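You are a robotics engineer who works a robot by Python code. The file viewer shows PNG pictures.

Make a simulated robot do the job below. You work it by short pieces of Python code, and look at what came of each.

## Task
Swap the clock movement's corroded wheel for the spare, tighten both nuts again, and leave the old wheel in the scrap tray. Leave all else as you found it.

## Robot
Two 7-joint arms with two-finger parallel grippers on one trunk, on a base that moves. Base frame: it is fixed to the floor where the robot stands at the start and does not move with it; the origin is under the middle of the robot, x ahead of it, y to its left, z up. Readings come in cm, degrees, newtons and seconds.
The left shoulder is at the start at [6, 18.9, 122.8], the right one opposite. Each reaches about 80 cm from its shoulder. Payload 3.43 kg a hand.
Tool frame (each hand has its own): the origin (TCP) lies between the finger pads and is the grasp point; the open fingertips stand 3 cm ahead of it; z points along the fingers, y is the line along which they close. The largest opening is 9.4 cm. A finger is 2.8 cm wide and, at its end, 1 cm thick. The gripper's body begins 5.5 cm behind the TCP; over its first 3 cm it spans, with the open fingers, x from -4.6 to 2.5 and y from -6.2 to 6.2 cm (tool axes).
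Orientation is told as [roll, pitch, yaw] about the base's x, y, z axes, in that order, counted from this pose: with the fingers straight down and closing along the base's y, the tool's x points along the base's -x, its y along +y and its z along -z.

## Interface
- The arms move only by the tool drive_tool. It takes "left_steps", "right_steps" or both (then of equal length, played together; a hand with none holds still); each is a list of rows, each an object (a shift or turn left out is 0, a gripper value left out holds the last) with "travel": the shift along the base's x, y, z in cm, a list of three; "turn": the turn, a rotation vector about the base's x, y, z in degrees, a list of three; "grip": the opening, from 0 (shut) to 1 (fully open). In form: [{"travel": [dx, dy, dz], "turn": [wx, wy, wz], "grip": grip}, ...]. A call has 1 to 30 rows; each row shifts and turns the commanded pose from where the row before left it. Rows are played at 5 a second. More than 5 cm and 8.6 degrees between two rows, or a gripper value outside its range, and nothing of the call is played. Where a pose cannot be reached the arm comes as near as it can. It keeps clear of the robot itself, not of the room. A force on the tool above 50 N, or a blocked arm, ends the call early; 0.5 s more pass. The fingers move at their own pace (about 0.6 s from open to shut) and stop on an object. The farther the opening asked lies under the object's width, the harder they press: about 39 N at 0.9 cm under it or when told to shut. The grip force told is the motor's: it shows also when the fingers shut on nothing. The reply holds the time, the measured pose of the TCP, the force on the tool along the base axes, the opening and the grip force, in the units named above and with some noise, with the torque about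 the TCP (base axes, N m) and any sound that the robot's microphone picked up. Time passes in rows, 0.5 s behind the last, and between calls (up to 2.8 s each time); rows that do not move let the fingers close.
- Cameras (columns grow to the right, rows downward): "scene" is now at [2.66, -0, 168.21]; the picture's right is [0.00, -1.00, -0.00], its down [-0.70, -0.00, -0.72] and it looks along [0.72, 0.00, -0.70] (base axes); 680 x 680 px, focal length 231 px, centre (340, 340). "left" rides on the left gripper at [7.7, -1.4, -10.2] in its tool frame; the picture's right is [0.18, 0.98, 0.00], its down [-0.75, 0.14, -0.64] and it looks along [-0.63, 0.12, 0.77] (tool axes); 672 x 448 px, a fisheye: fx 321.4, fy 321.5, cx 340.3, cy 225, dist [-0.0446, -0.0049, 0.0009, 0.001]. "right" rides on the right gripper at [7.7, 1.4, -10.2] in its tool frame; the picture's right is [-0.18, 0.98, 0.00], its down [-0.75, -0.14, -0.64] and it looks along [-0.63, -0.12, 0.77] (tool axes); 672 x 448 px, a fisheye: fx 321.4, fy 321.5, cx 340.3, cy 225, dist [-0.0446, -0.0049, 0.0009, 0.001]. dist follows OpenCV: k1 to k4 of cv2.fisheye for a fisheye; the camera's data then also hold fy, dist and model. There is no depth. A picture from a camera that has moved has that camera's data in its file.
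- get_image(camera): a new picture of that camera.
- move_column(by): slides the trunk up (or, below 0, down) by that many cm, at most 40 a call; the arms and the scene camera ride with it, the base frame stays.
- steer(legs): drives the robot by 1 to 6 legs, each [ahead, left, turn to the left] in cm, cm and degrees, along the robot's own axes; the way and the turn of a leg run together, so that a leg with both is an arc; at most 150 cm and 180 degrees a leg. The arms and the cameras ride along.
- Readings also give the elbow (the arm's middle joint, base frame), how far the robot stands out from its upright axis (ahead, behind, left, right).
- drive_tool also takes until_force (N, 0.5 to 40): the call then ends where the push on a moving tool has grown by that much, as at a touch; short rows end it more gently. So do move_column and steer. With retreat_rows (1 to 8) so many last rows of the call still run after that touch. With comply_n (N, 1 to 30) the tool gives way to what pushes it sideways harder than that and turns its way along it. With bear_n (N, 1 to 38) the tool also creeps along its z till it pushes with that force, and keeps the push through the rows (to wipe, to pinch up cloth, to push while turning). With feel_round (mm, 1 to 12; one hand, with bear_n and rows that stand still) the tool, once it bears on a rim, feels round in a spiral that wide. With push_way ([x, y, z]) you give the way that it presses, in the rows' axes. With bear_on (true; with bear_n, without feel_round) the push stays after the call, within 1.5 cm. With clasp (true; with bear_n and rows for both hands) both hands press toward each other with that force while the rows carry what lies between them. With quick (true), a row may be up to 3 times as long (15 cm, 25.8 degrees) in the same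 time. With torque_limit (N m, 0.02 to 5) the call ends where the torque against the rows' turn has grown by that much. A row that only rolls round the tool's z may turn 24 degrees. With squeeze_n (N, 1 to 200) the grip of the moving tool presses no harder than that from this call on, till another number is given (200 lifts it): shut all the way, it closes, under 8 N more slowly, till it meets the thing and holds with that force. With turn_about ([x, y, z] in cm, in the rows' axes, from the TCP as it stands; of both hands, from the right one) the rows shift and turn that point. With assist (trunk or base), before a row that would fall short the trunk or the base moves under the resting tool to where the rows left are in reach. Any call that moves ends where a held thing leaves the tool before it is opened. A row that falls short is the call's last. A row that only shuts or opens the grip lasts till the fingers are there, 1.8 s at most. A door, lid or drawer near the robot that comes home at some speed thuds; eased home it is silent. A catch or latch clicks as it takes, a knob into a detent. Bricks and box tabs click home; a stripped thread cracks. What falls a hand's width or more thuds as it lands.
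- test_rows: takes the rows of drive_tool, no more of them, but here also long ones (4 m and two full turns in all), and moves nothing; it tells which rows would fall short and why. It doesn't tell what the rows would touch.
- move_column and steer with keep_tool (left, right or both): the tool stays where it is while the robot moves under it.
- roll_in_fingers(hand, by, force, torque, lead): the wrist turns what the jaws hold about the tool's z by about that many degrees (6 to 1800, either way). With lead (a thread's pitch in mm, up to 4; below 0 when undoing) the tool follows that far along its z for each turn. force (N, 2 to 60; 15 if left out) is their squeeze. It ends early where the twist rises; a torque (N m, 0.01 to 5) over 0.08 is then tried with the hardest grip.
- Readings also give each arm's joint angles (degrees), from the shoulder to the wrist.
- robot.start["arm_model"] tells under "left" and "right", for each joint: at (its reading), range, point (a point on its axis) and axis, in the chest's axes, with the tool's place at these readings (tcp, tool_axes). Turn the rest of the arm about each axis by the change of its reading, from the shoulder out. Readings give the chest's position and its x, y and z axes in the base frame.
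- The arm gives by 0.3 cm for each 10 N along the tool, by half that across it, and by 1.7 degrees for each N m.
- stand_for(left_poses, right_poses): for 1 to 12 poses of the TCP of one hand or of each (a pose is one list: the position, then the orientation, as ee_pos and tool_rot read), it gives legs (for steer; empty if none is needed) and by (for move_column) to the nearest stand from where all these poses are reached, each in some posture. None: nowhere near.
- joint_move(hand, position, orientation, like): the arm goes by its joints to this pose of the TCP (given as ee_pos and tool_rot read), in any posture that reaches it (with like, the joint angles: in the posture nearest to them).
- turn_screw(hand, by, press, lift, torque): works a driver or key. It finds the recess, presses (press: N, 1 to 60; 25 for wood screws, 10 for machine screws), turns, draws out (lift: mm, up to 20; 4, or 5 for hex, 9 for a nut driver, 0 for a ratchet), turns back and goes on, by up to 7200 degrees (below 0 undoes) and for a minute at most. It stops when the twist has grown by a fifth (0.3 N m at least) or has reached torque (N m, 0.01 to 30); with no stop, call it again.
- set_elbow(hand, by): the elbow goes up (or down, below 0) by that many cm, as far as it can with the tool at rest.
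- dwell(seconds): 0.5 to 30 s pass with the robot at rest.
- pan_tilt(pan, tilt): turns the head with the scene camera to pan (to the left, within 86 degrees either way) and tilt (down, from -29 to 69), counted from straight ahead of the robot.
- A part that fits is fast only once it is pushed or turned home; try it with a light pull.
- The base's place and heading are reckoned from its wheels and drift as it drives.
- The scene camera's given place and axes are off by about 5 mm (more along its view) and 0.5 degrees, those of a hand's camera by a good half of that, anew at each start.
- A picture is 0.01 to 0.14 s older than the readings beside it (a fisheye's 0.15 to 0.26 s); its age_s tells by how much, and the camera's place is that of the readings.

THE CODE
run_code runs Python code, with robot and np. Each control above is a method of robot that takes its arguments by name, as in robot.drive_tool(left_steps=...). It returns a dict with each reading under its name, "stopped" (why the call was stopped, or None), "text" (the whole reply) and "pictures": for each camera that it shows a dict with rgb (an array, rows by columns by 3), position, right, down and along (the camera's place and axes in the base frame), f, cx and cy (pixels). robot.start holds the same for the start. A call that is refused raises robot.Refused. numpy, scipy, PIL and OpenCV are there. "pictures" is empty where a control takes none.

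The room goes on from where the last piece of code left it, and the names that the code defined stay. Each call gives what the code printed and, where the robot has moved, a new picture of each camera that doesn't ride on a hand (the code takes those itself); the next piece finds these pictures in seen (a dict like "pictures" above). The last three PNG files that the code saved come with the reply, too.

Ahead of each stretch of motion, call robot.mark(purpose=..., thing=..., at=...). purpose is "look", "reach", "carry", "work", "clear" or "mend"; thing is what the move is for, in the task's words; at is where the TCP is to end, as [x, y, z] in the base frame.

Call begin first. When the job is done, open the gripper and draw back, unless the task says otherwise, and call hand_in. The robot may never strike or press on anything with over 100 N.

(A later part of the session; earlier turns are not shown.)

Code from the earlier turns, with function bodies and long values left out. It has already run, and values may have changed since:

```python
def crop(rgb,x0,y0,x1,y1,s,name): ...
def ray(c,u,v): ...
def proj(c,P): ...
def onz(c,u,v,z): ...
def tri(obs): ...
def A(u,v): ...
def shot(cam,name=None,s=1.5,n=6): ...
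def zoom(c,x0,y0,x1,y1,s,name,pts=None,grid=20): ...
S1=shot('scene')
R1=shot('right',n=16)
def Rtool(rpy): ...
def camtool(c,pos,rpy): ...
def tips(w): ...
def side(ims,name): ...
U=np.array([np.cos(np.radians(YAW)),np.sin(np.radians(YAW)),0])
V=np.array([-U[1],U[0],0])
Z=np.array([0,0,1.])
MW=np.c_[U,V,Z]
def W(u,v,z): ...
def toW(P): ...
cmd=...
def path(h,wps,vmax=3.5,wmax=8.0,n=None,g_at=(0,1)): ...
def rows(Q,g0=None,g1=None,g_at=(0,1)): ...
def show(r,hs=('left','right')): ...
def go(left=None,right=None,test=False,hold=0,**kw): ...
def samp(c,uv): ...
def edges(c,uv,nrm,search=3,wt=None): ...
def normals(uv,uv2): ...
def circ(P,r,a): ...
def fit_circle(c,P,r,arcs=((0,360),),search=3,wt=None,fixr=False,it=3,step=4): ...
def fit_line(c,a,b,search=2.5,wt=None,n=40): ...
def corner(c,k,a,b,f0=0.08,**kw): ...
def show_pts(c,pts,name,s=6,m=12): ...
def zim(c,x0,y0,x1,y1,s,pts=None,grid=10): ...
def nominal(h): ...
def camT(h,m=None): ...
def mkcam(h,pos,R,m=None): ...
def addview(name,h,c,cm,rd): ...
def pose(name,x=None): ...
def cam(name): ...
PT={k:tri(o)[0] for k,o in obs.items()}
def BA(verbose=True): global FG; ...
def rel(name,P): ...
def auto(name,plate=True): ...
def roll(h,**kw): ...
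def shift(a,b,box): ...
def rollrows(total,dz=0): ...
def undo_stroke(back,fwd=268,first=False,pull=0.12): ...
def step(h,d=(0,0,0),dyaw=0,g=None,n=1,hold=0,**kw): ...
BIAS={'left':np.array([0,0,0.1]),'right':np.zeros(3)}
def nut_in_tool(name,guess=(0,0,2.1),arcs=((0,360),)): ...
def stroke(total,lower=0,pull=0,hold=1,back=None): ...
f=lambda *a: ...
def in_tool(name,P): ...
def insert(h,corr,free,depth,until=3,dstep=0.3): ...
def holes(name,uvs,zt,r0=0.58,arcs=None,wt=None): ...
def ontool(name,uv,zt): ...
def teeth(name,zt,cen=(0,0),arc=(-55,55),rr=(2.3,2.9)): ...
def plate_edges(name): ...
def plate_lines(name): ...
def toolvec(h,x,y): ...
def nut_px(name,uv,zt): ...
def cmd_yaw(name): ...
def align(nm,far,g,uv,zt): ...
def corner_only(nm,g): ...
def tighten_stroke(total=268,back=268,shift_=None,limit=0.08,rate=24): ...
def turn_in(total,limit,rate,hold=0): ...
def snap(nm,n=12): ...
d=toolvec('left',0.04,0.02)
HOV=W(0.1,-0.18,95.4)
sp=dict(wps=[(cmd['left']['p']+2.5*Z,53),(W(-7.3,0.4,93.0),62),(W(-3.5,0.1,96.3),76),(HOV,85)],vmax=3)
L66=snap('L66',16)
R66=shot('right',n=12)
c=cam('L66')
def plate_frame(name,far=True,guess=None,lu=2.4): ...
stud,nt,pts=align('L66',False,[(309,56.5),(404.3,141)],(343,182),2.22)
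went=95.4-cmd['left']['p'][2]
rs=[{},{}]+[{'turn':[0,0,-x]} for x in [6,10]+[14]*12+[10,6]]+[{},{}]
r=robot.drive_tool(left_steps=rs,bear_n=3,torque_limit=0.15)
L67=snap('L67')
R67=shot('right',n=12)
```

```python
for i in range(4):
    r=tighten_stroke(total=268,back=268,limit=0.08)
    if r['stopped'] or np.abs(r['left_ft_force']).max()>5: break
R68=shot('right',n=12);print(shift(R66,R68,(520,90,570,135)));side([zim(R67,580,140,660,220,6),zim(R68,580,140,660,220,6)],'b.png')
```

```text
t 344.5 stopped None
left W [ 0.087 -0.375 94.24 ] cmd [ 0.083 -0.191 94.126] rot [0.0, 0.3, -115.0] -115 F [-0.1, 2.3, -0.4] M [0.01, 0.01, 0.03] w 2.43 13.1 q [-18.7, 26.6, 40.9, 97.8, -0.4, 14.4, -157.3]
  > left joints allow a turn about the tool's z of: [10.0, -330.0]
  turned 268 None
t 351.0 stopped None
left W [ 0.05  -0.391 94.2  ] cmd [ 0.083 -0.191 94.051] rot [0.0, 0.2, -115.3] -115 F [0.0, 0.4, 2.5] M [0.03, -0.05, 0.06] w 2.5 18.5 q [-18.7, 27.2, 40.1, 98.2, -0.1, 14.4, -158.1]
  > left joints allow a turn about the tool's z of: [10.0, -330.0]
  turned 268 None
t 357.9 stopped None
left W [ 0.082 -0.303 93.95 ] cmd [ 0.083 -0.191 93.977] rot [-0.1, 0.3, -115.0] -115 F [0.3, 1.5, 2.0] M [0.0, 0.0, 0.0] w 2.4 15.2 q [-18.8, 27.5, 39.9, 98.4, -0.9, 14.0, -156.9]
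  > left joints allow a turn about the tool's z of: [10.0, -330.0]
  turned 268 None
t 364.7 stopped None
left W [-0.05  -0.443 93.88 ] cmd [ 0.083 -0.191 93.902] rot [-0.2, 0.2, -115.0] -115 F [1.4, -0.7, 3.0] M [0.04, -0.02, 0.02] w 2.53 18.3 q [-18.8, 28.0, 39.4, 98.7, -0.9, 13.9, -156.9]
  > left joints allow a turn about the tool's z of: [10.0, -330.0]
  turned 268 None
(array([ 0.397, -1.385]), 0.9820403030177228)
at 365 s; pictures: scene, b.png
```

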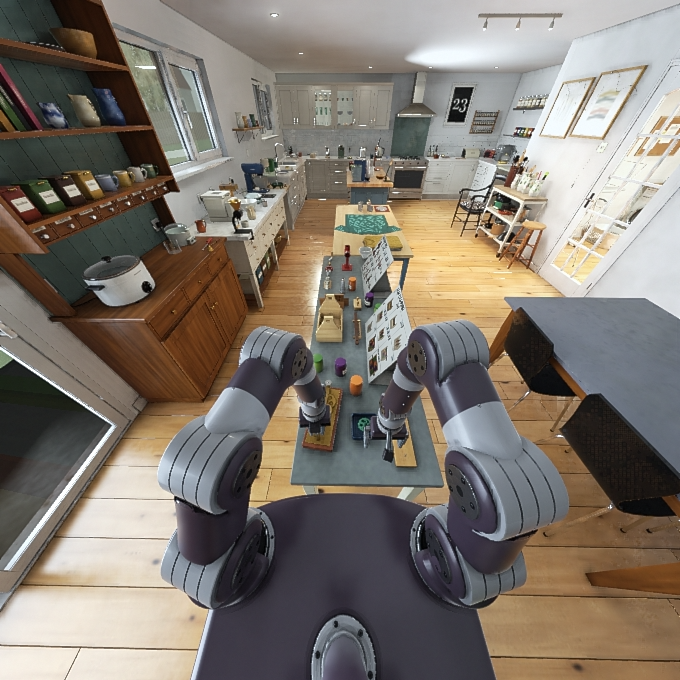

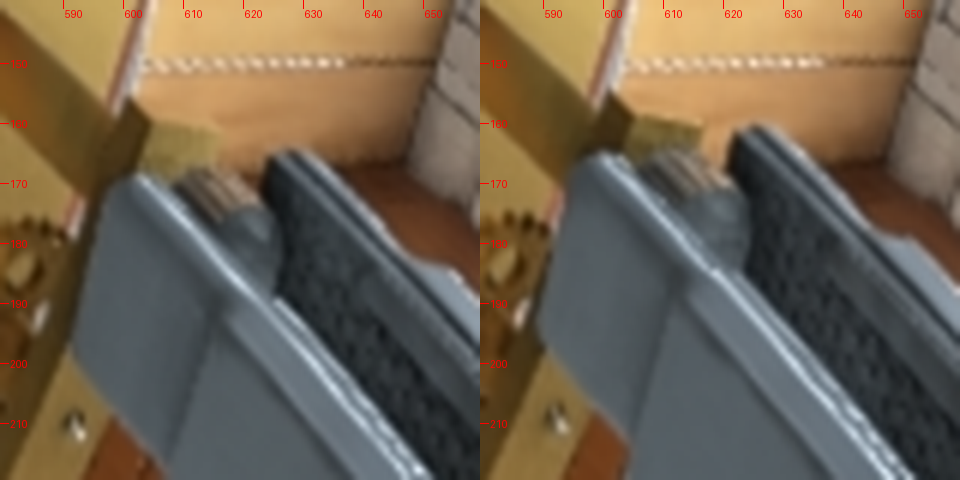

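```python
r=tighten_stroke(total=240,back=285,shift_=0.15*Z,limit=0.06,rate=8)
```

```text
t 374.2 stopped stopped in row 24 (left hand): the torque grew by the amount asked; the commanded pose is now the measured one
left W [-0.127 -0.326 93.94 ] cmd [ 0.083 -0.191 94.003] rot [0.0, 0.3, -5.9] -5.9 F [-0.9, -0.2, 0.8] M [0.09, -0.01, -0.06] w 2.42 13.0 q [-18.8, 27.4, 40.1, 98.1, -0.9, 14.5, -47.8]
  > left joints allow a turn about the tool's z of: [120.0, -220.0]
  > stopped in row 24 (left hand): the torque grew by the amount asked; the commanded pose is now the measured one
  turned 175.9 None
at 374 s; pictures: scene
```

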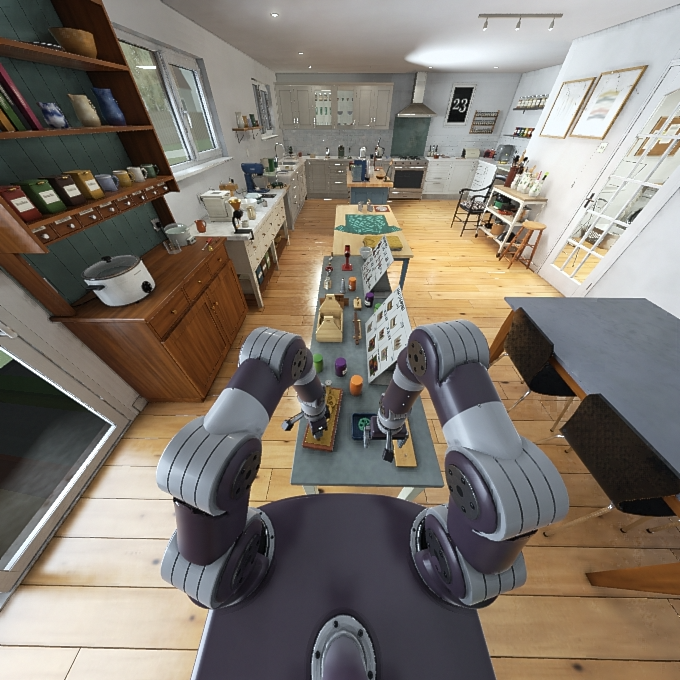

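```python
r=robot.drive_tool(left_steps=[{'grip':0.15}]+[{'turn':[0,0,-2]}]*6+[{},{}],torque_limit=0.33);cmd['left']['g']=0.15
y0=cmd['left']['yaw'];cmd['left']['yaw']=y0-12 if r['stopped'] is None else r['left_tool_rot'][2];show(r,('left',));print(y0-r['left_tool_rot'][2],r.get('left_mean force'))
R69=shot('right',n=8);print(shift(R68,R69,(520,90,570,135)))
```

```text
t 376.4 stopped None
left W [-0.105 -0.322 93.94 ] cmd [ 0.083 -0.191 94.003] rot [-0.1, 0.3, -18.0] -17.9 F [0.0, 0.2, -0.4] M [0.0, -0.01, 0.1] w 2.36 37.3 q [-18.8, 27.5, 40.0, 98.2, -1.2, 14.5, -59.6]
  > left joints allow a turn about the tool's z of: [110.0, -230.0]
12.099999999999994 [0.09, 0.3, 0.0]
(array([-0.294, -0.084]), 0.997880036488044)
at 376 s; pictures: scene
```

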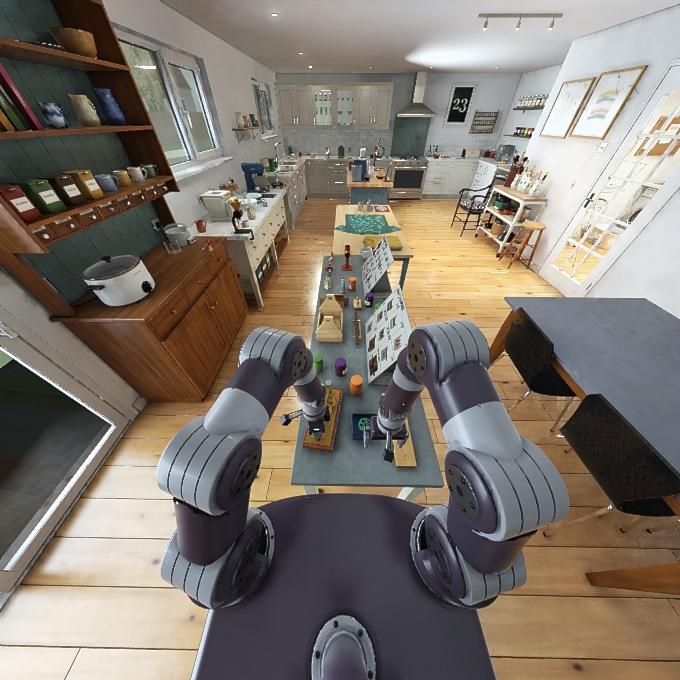

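```python
r=step('left',dyaw=-7,n=4,hold=2)
R70=shot('right',n=8);print(shift(R68,R70,(520,90,570,135)))
```

```text
t 377.7 stopped None
left W [-0.091 -0.323 93.94 ] cmd [ 0.083 -0.191 94.003] rot [-0.1, 0.4, -24.6] -24.9 F [0.6, 0.6, -0.3] M [-0.06, 0.03, 0.18] w 2.36 37.1 q [-18.8, 27.6, 39.9, 98.2, -1.3, 14.5, -66.1]
  > left joints allow a turn about the tool's z of: [100.0, -240.0]
  F_W [0.302 0.132 0.14 ] M_W [-0.013  0.066  0.18 ]
(array([-0.296, -0.085]), 0.997397960854097)
at 378 s; pictures: scene
```

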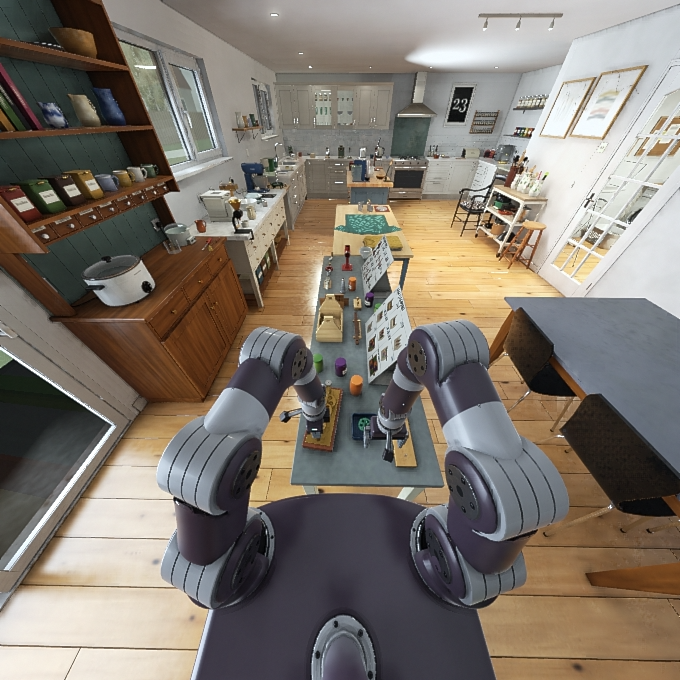

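```python
r=step('left',dyaw=-3,n=2,hold=2)
assert r['stopped'] is None and r['left_moment'][2]>0.15
END=W(-3.0,1.5,106)
robot.mark(purpose='clear',thing='near nut',at=list(END))
r=step('left',g=0.45)
r=go(left=dict(wps=[(cmd['left']['p']+2.5*Z,cmd['left']['yaw']+4),(END,55)],g=1.0,g_at=(0.25,0.9),vmax=2.5),hold=2)
L71=snap('L71',16);R71=shot('right',n=16);S71=shot('scene',n=4)
zim(L71,60,40,440,300,2.8,grid=0).save('l.png');side([zim(R1,500,85,650,305,3.6,grid=0),zim(R71,500,85,650,305,3.6,grid=0)],'a.png');side([zim(S1,285,335,445,495,3.6,grid=0),zim(S71,285,335,445,495,3.6,grid=0)],'b.png')
```

```text
t 378.6 stopped None
left W [-0.085 -0.331 93.94 ] cmd [ 0.083 -0.191 94.003] rot [-0.3, 0.4, -27.7] -27.9 F [-0.7, -0.4, 0.8] M [0.03, 0.01, 0.18] w 2.36 36.9 q [-18.9, 27.6, 39.8, 98.2, -1.4, 14.6, -69.1]
  > left joints allow a turn about the tool's z of: [100.0, -240.0]
  F_W [-0.081  0.039 -0.3  ] M_W [ 0.026 -0.018  0.18 ]
t 379.4 stopped None
left W [-0.095 -0.351 93.97 ] cmd [ 0.083 -0.191 94.003] rot [-0.2, 0.3, -28.3] -27.9 F [-0.2, -0.2, -0.2] M [0.01, 0.02, -0.02] w 4.29 0.1 q [-18.9, 27.6, 39.8, 98.2, -1.4, 14.7, -69.5]
  > left joints allow a turn about the tool's z of: [100.0, -240.0]
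  F_W [ 0.014 -0.116 -0.51 ] M_W [ 0.022  0.004 -0.02 ]
t 383.1 stopped None
left W [ -3.116   1.383 105.97 ] cmd [ -3.    1.5 106. ] rot [-0.4, 0.3, 54.9] 55.0 F [0.6, -0.3, 1.3] M [0.01, 0.0, 0.02] w 9.21 0.2 q [-16.3, 5.8, 33.5, 112.8, 0.8, 28.0, 8.8]
  > left joints allow a turn about the tool's z of: [180.0, -160.0]
at 383 s; pictures: scene, l.png, a.png, b.png
```

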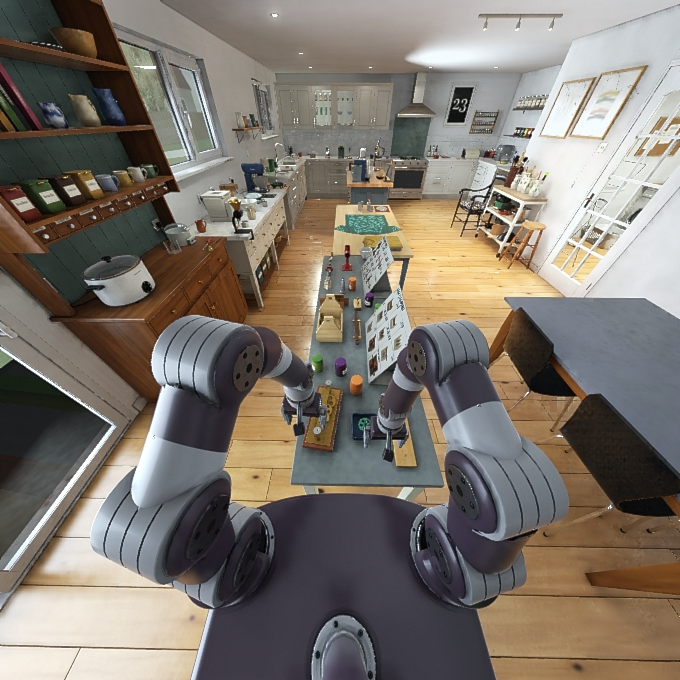

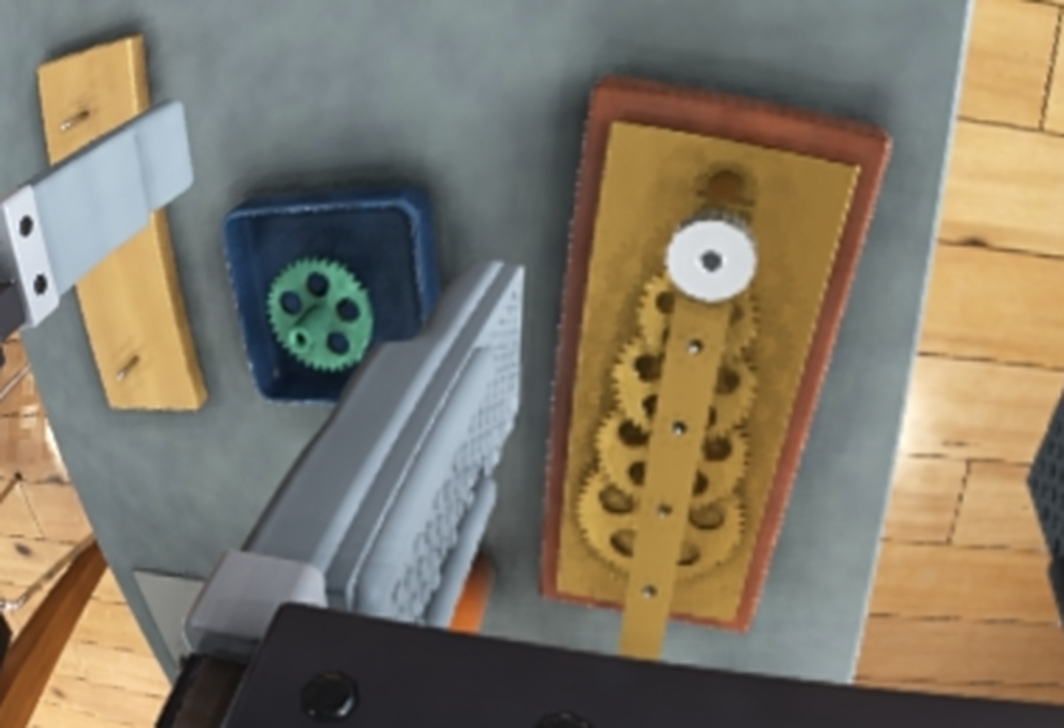

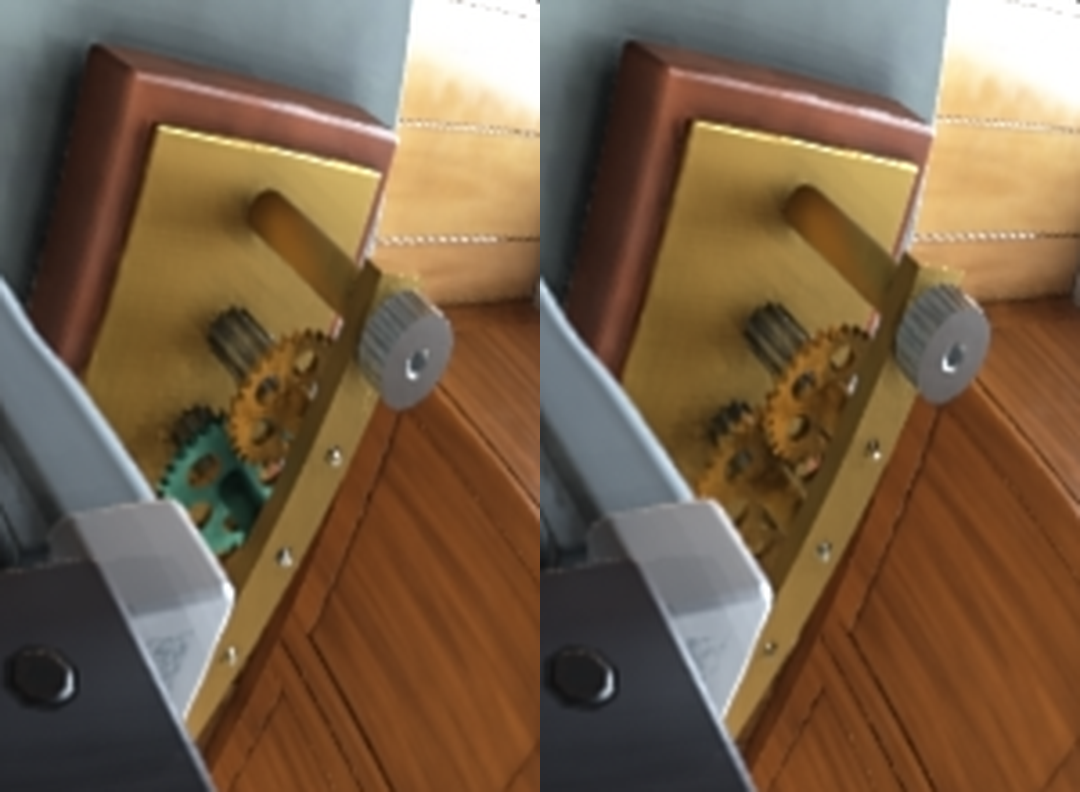

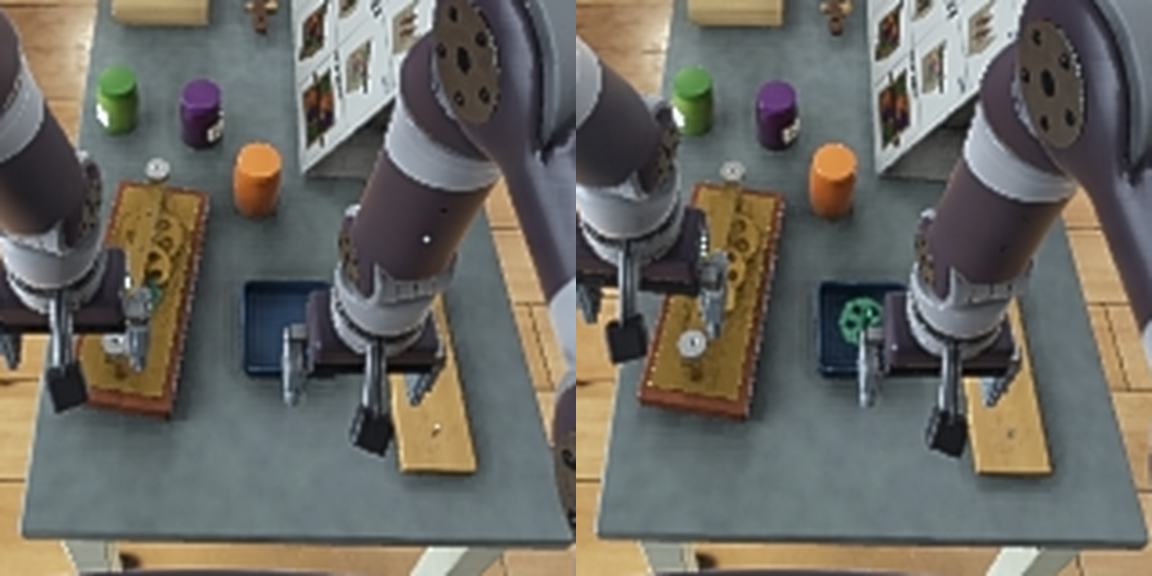

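Request:
hand_in()

```text
Handed in.
```

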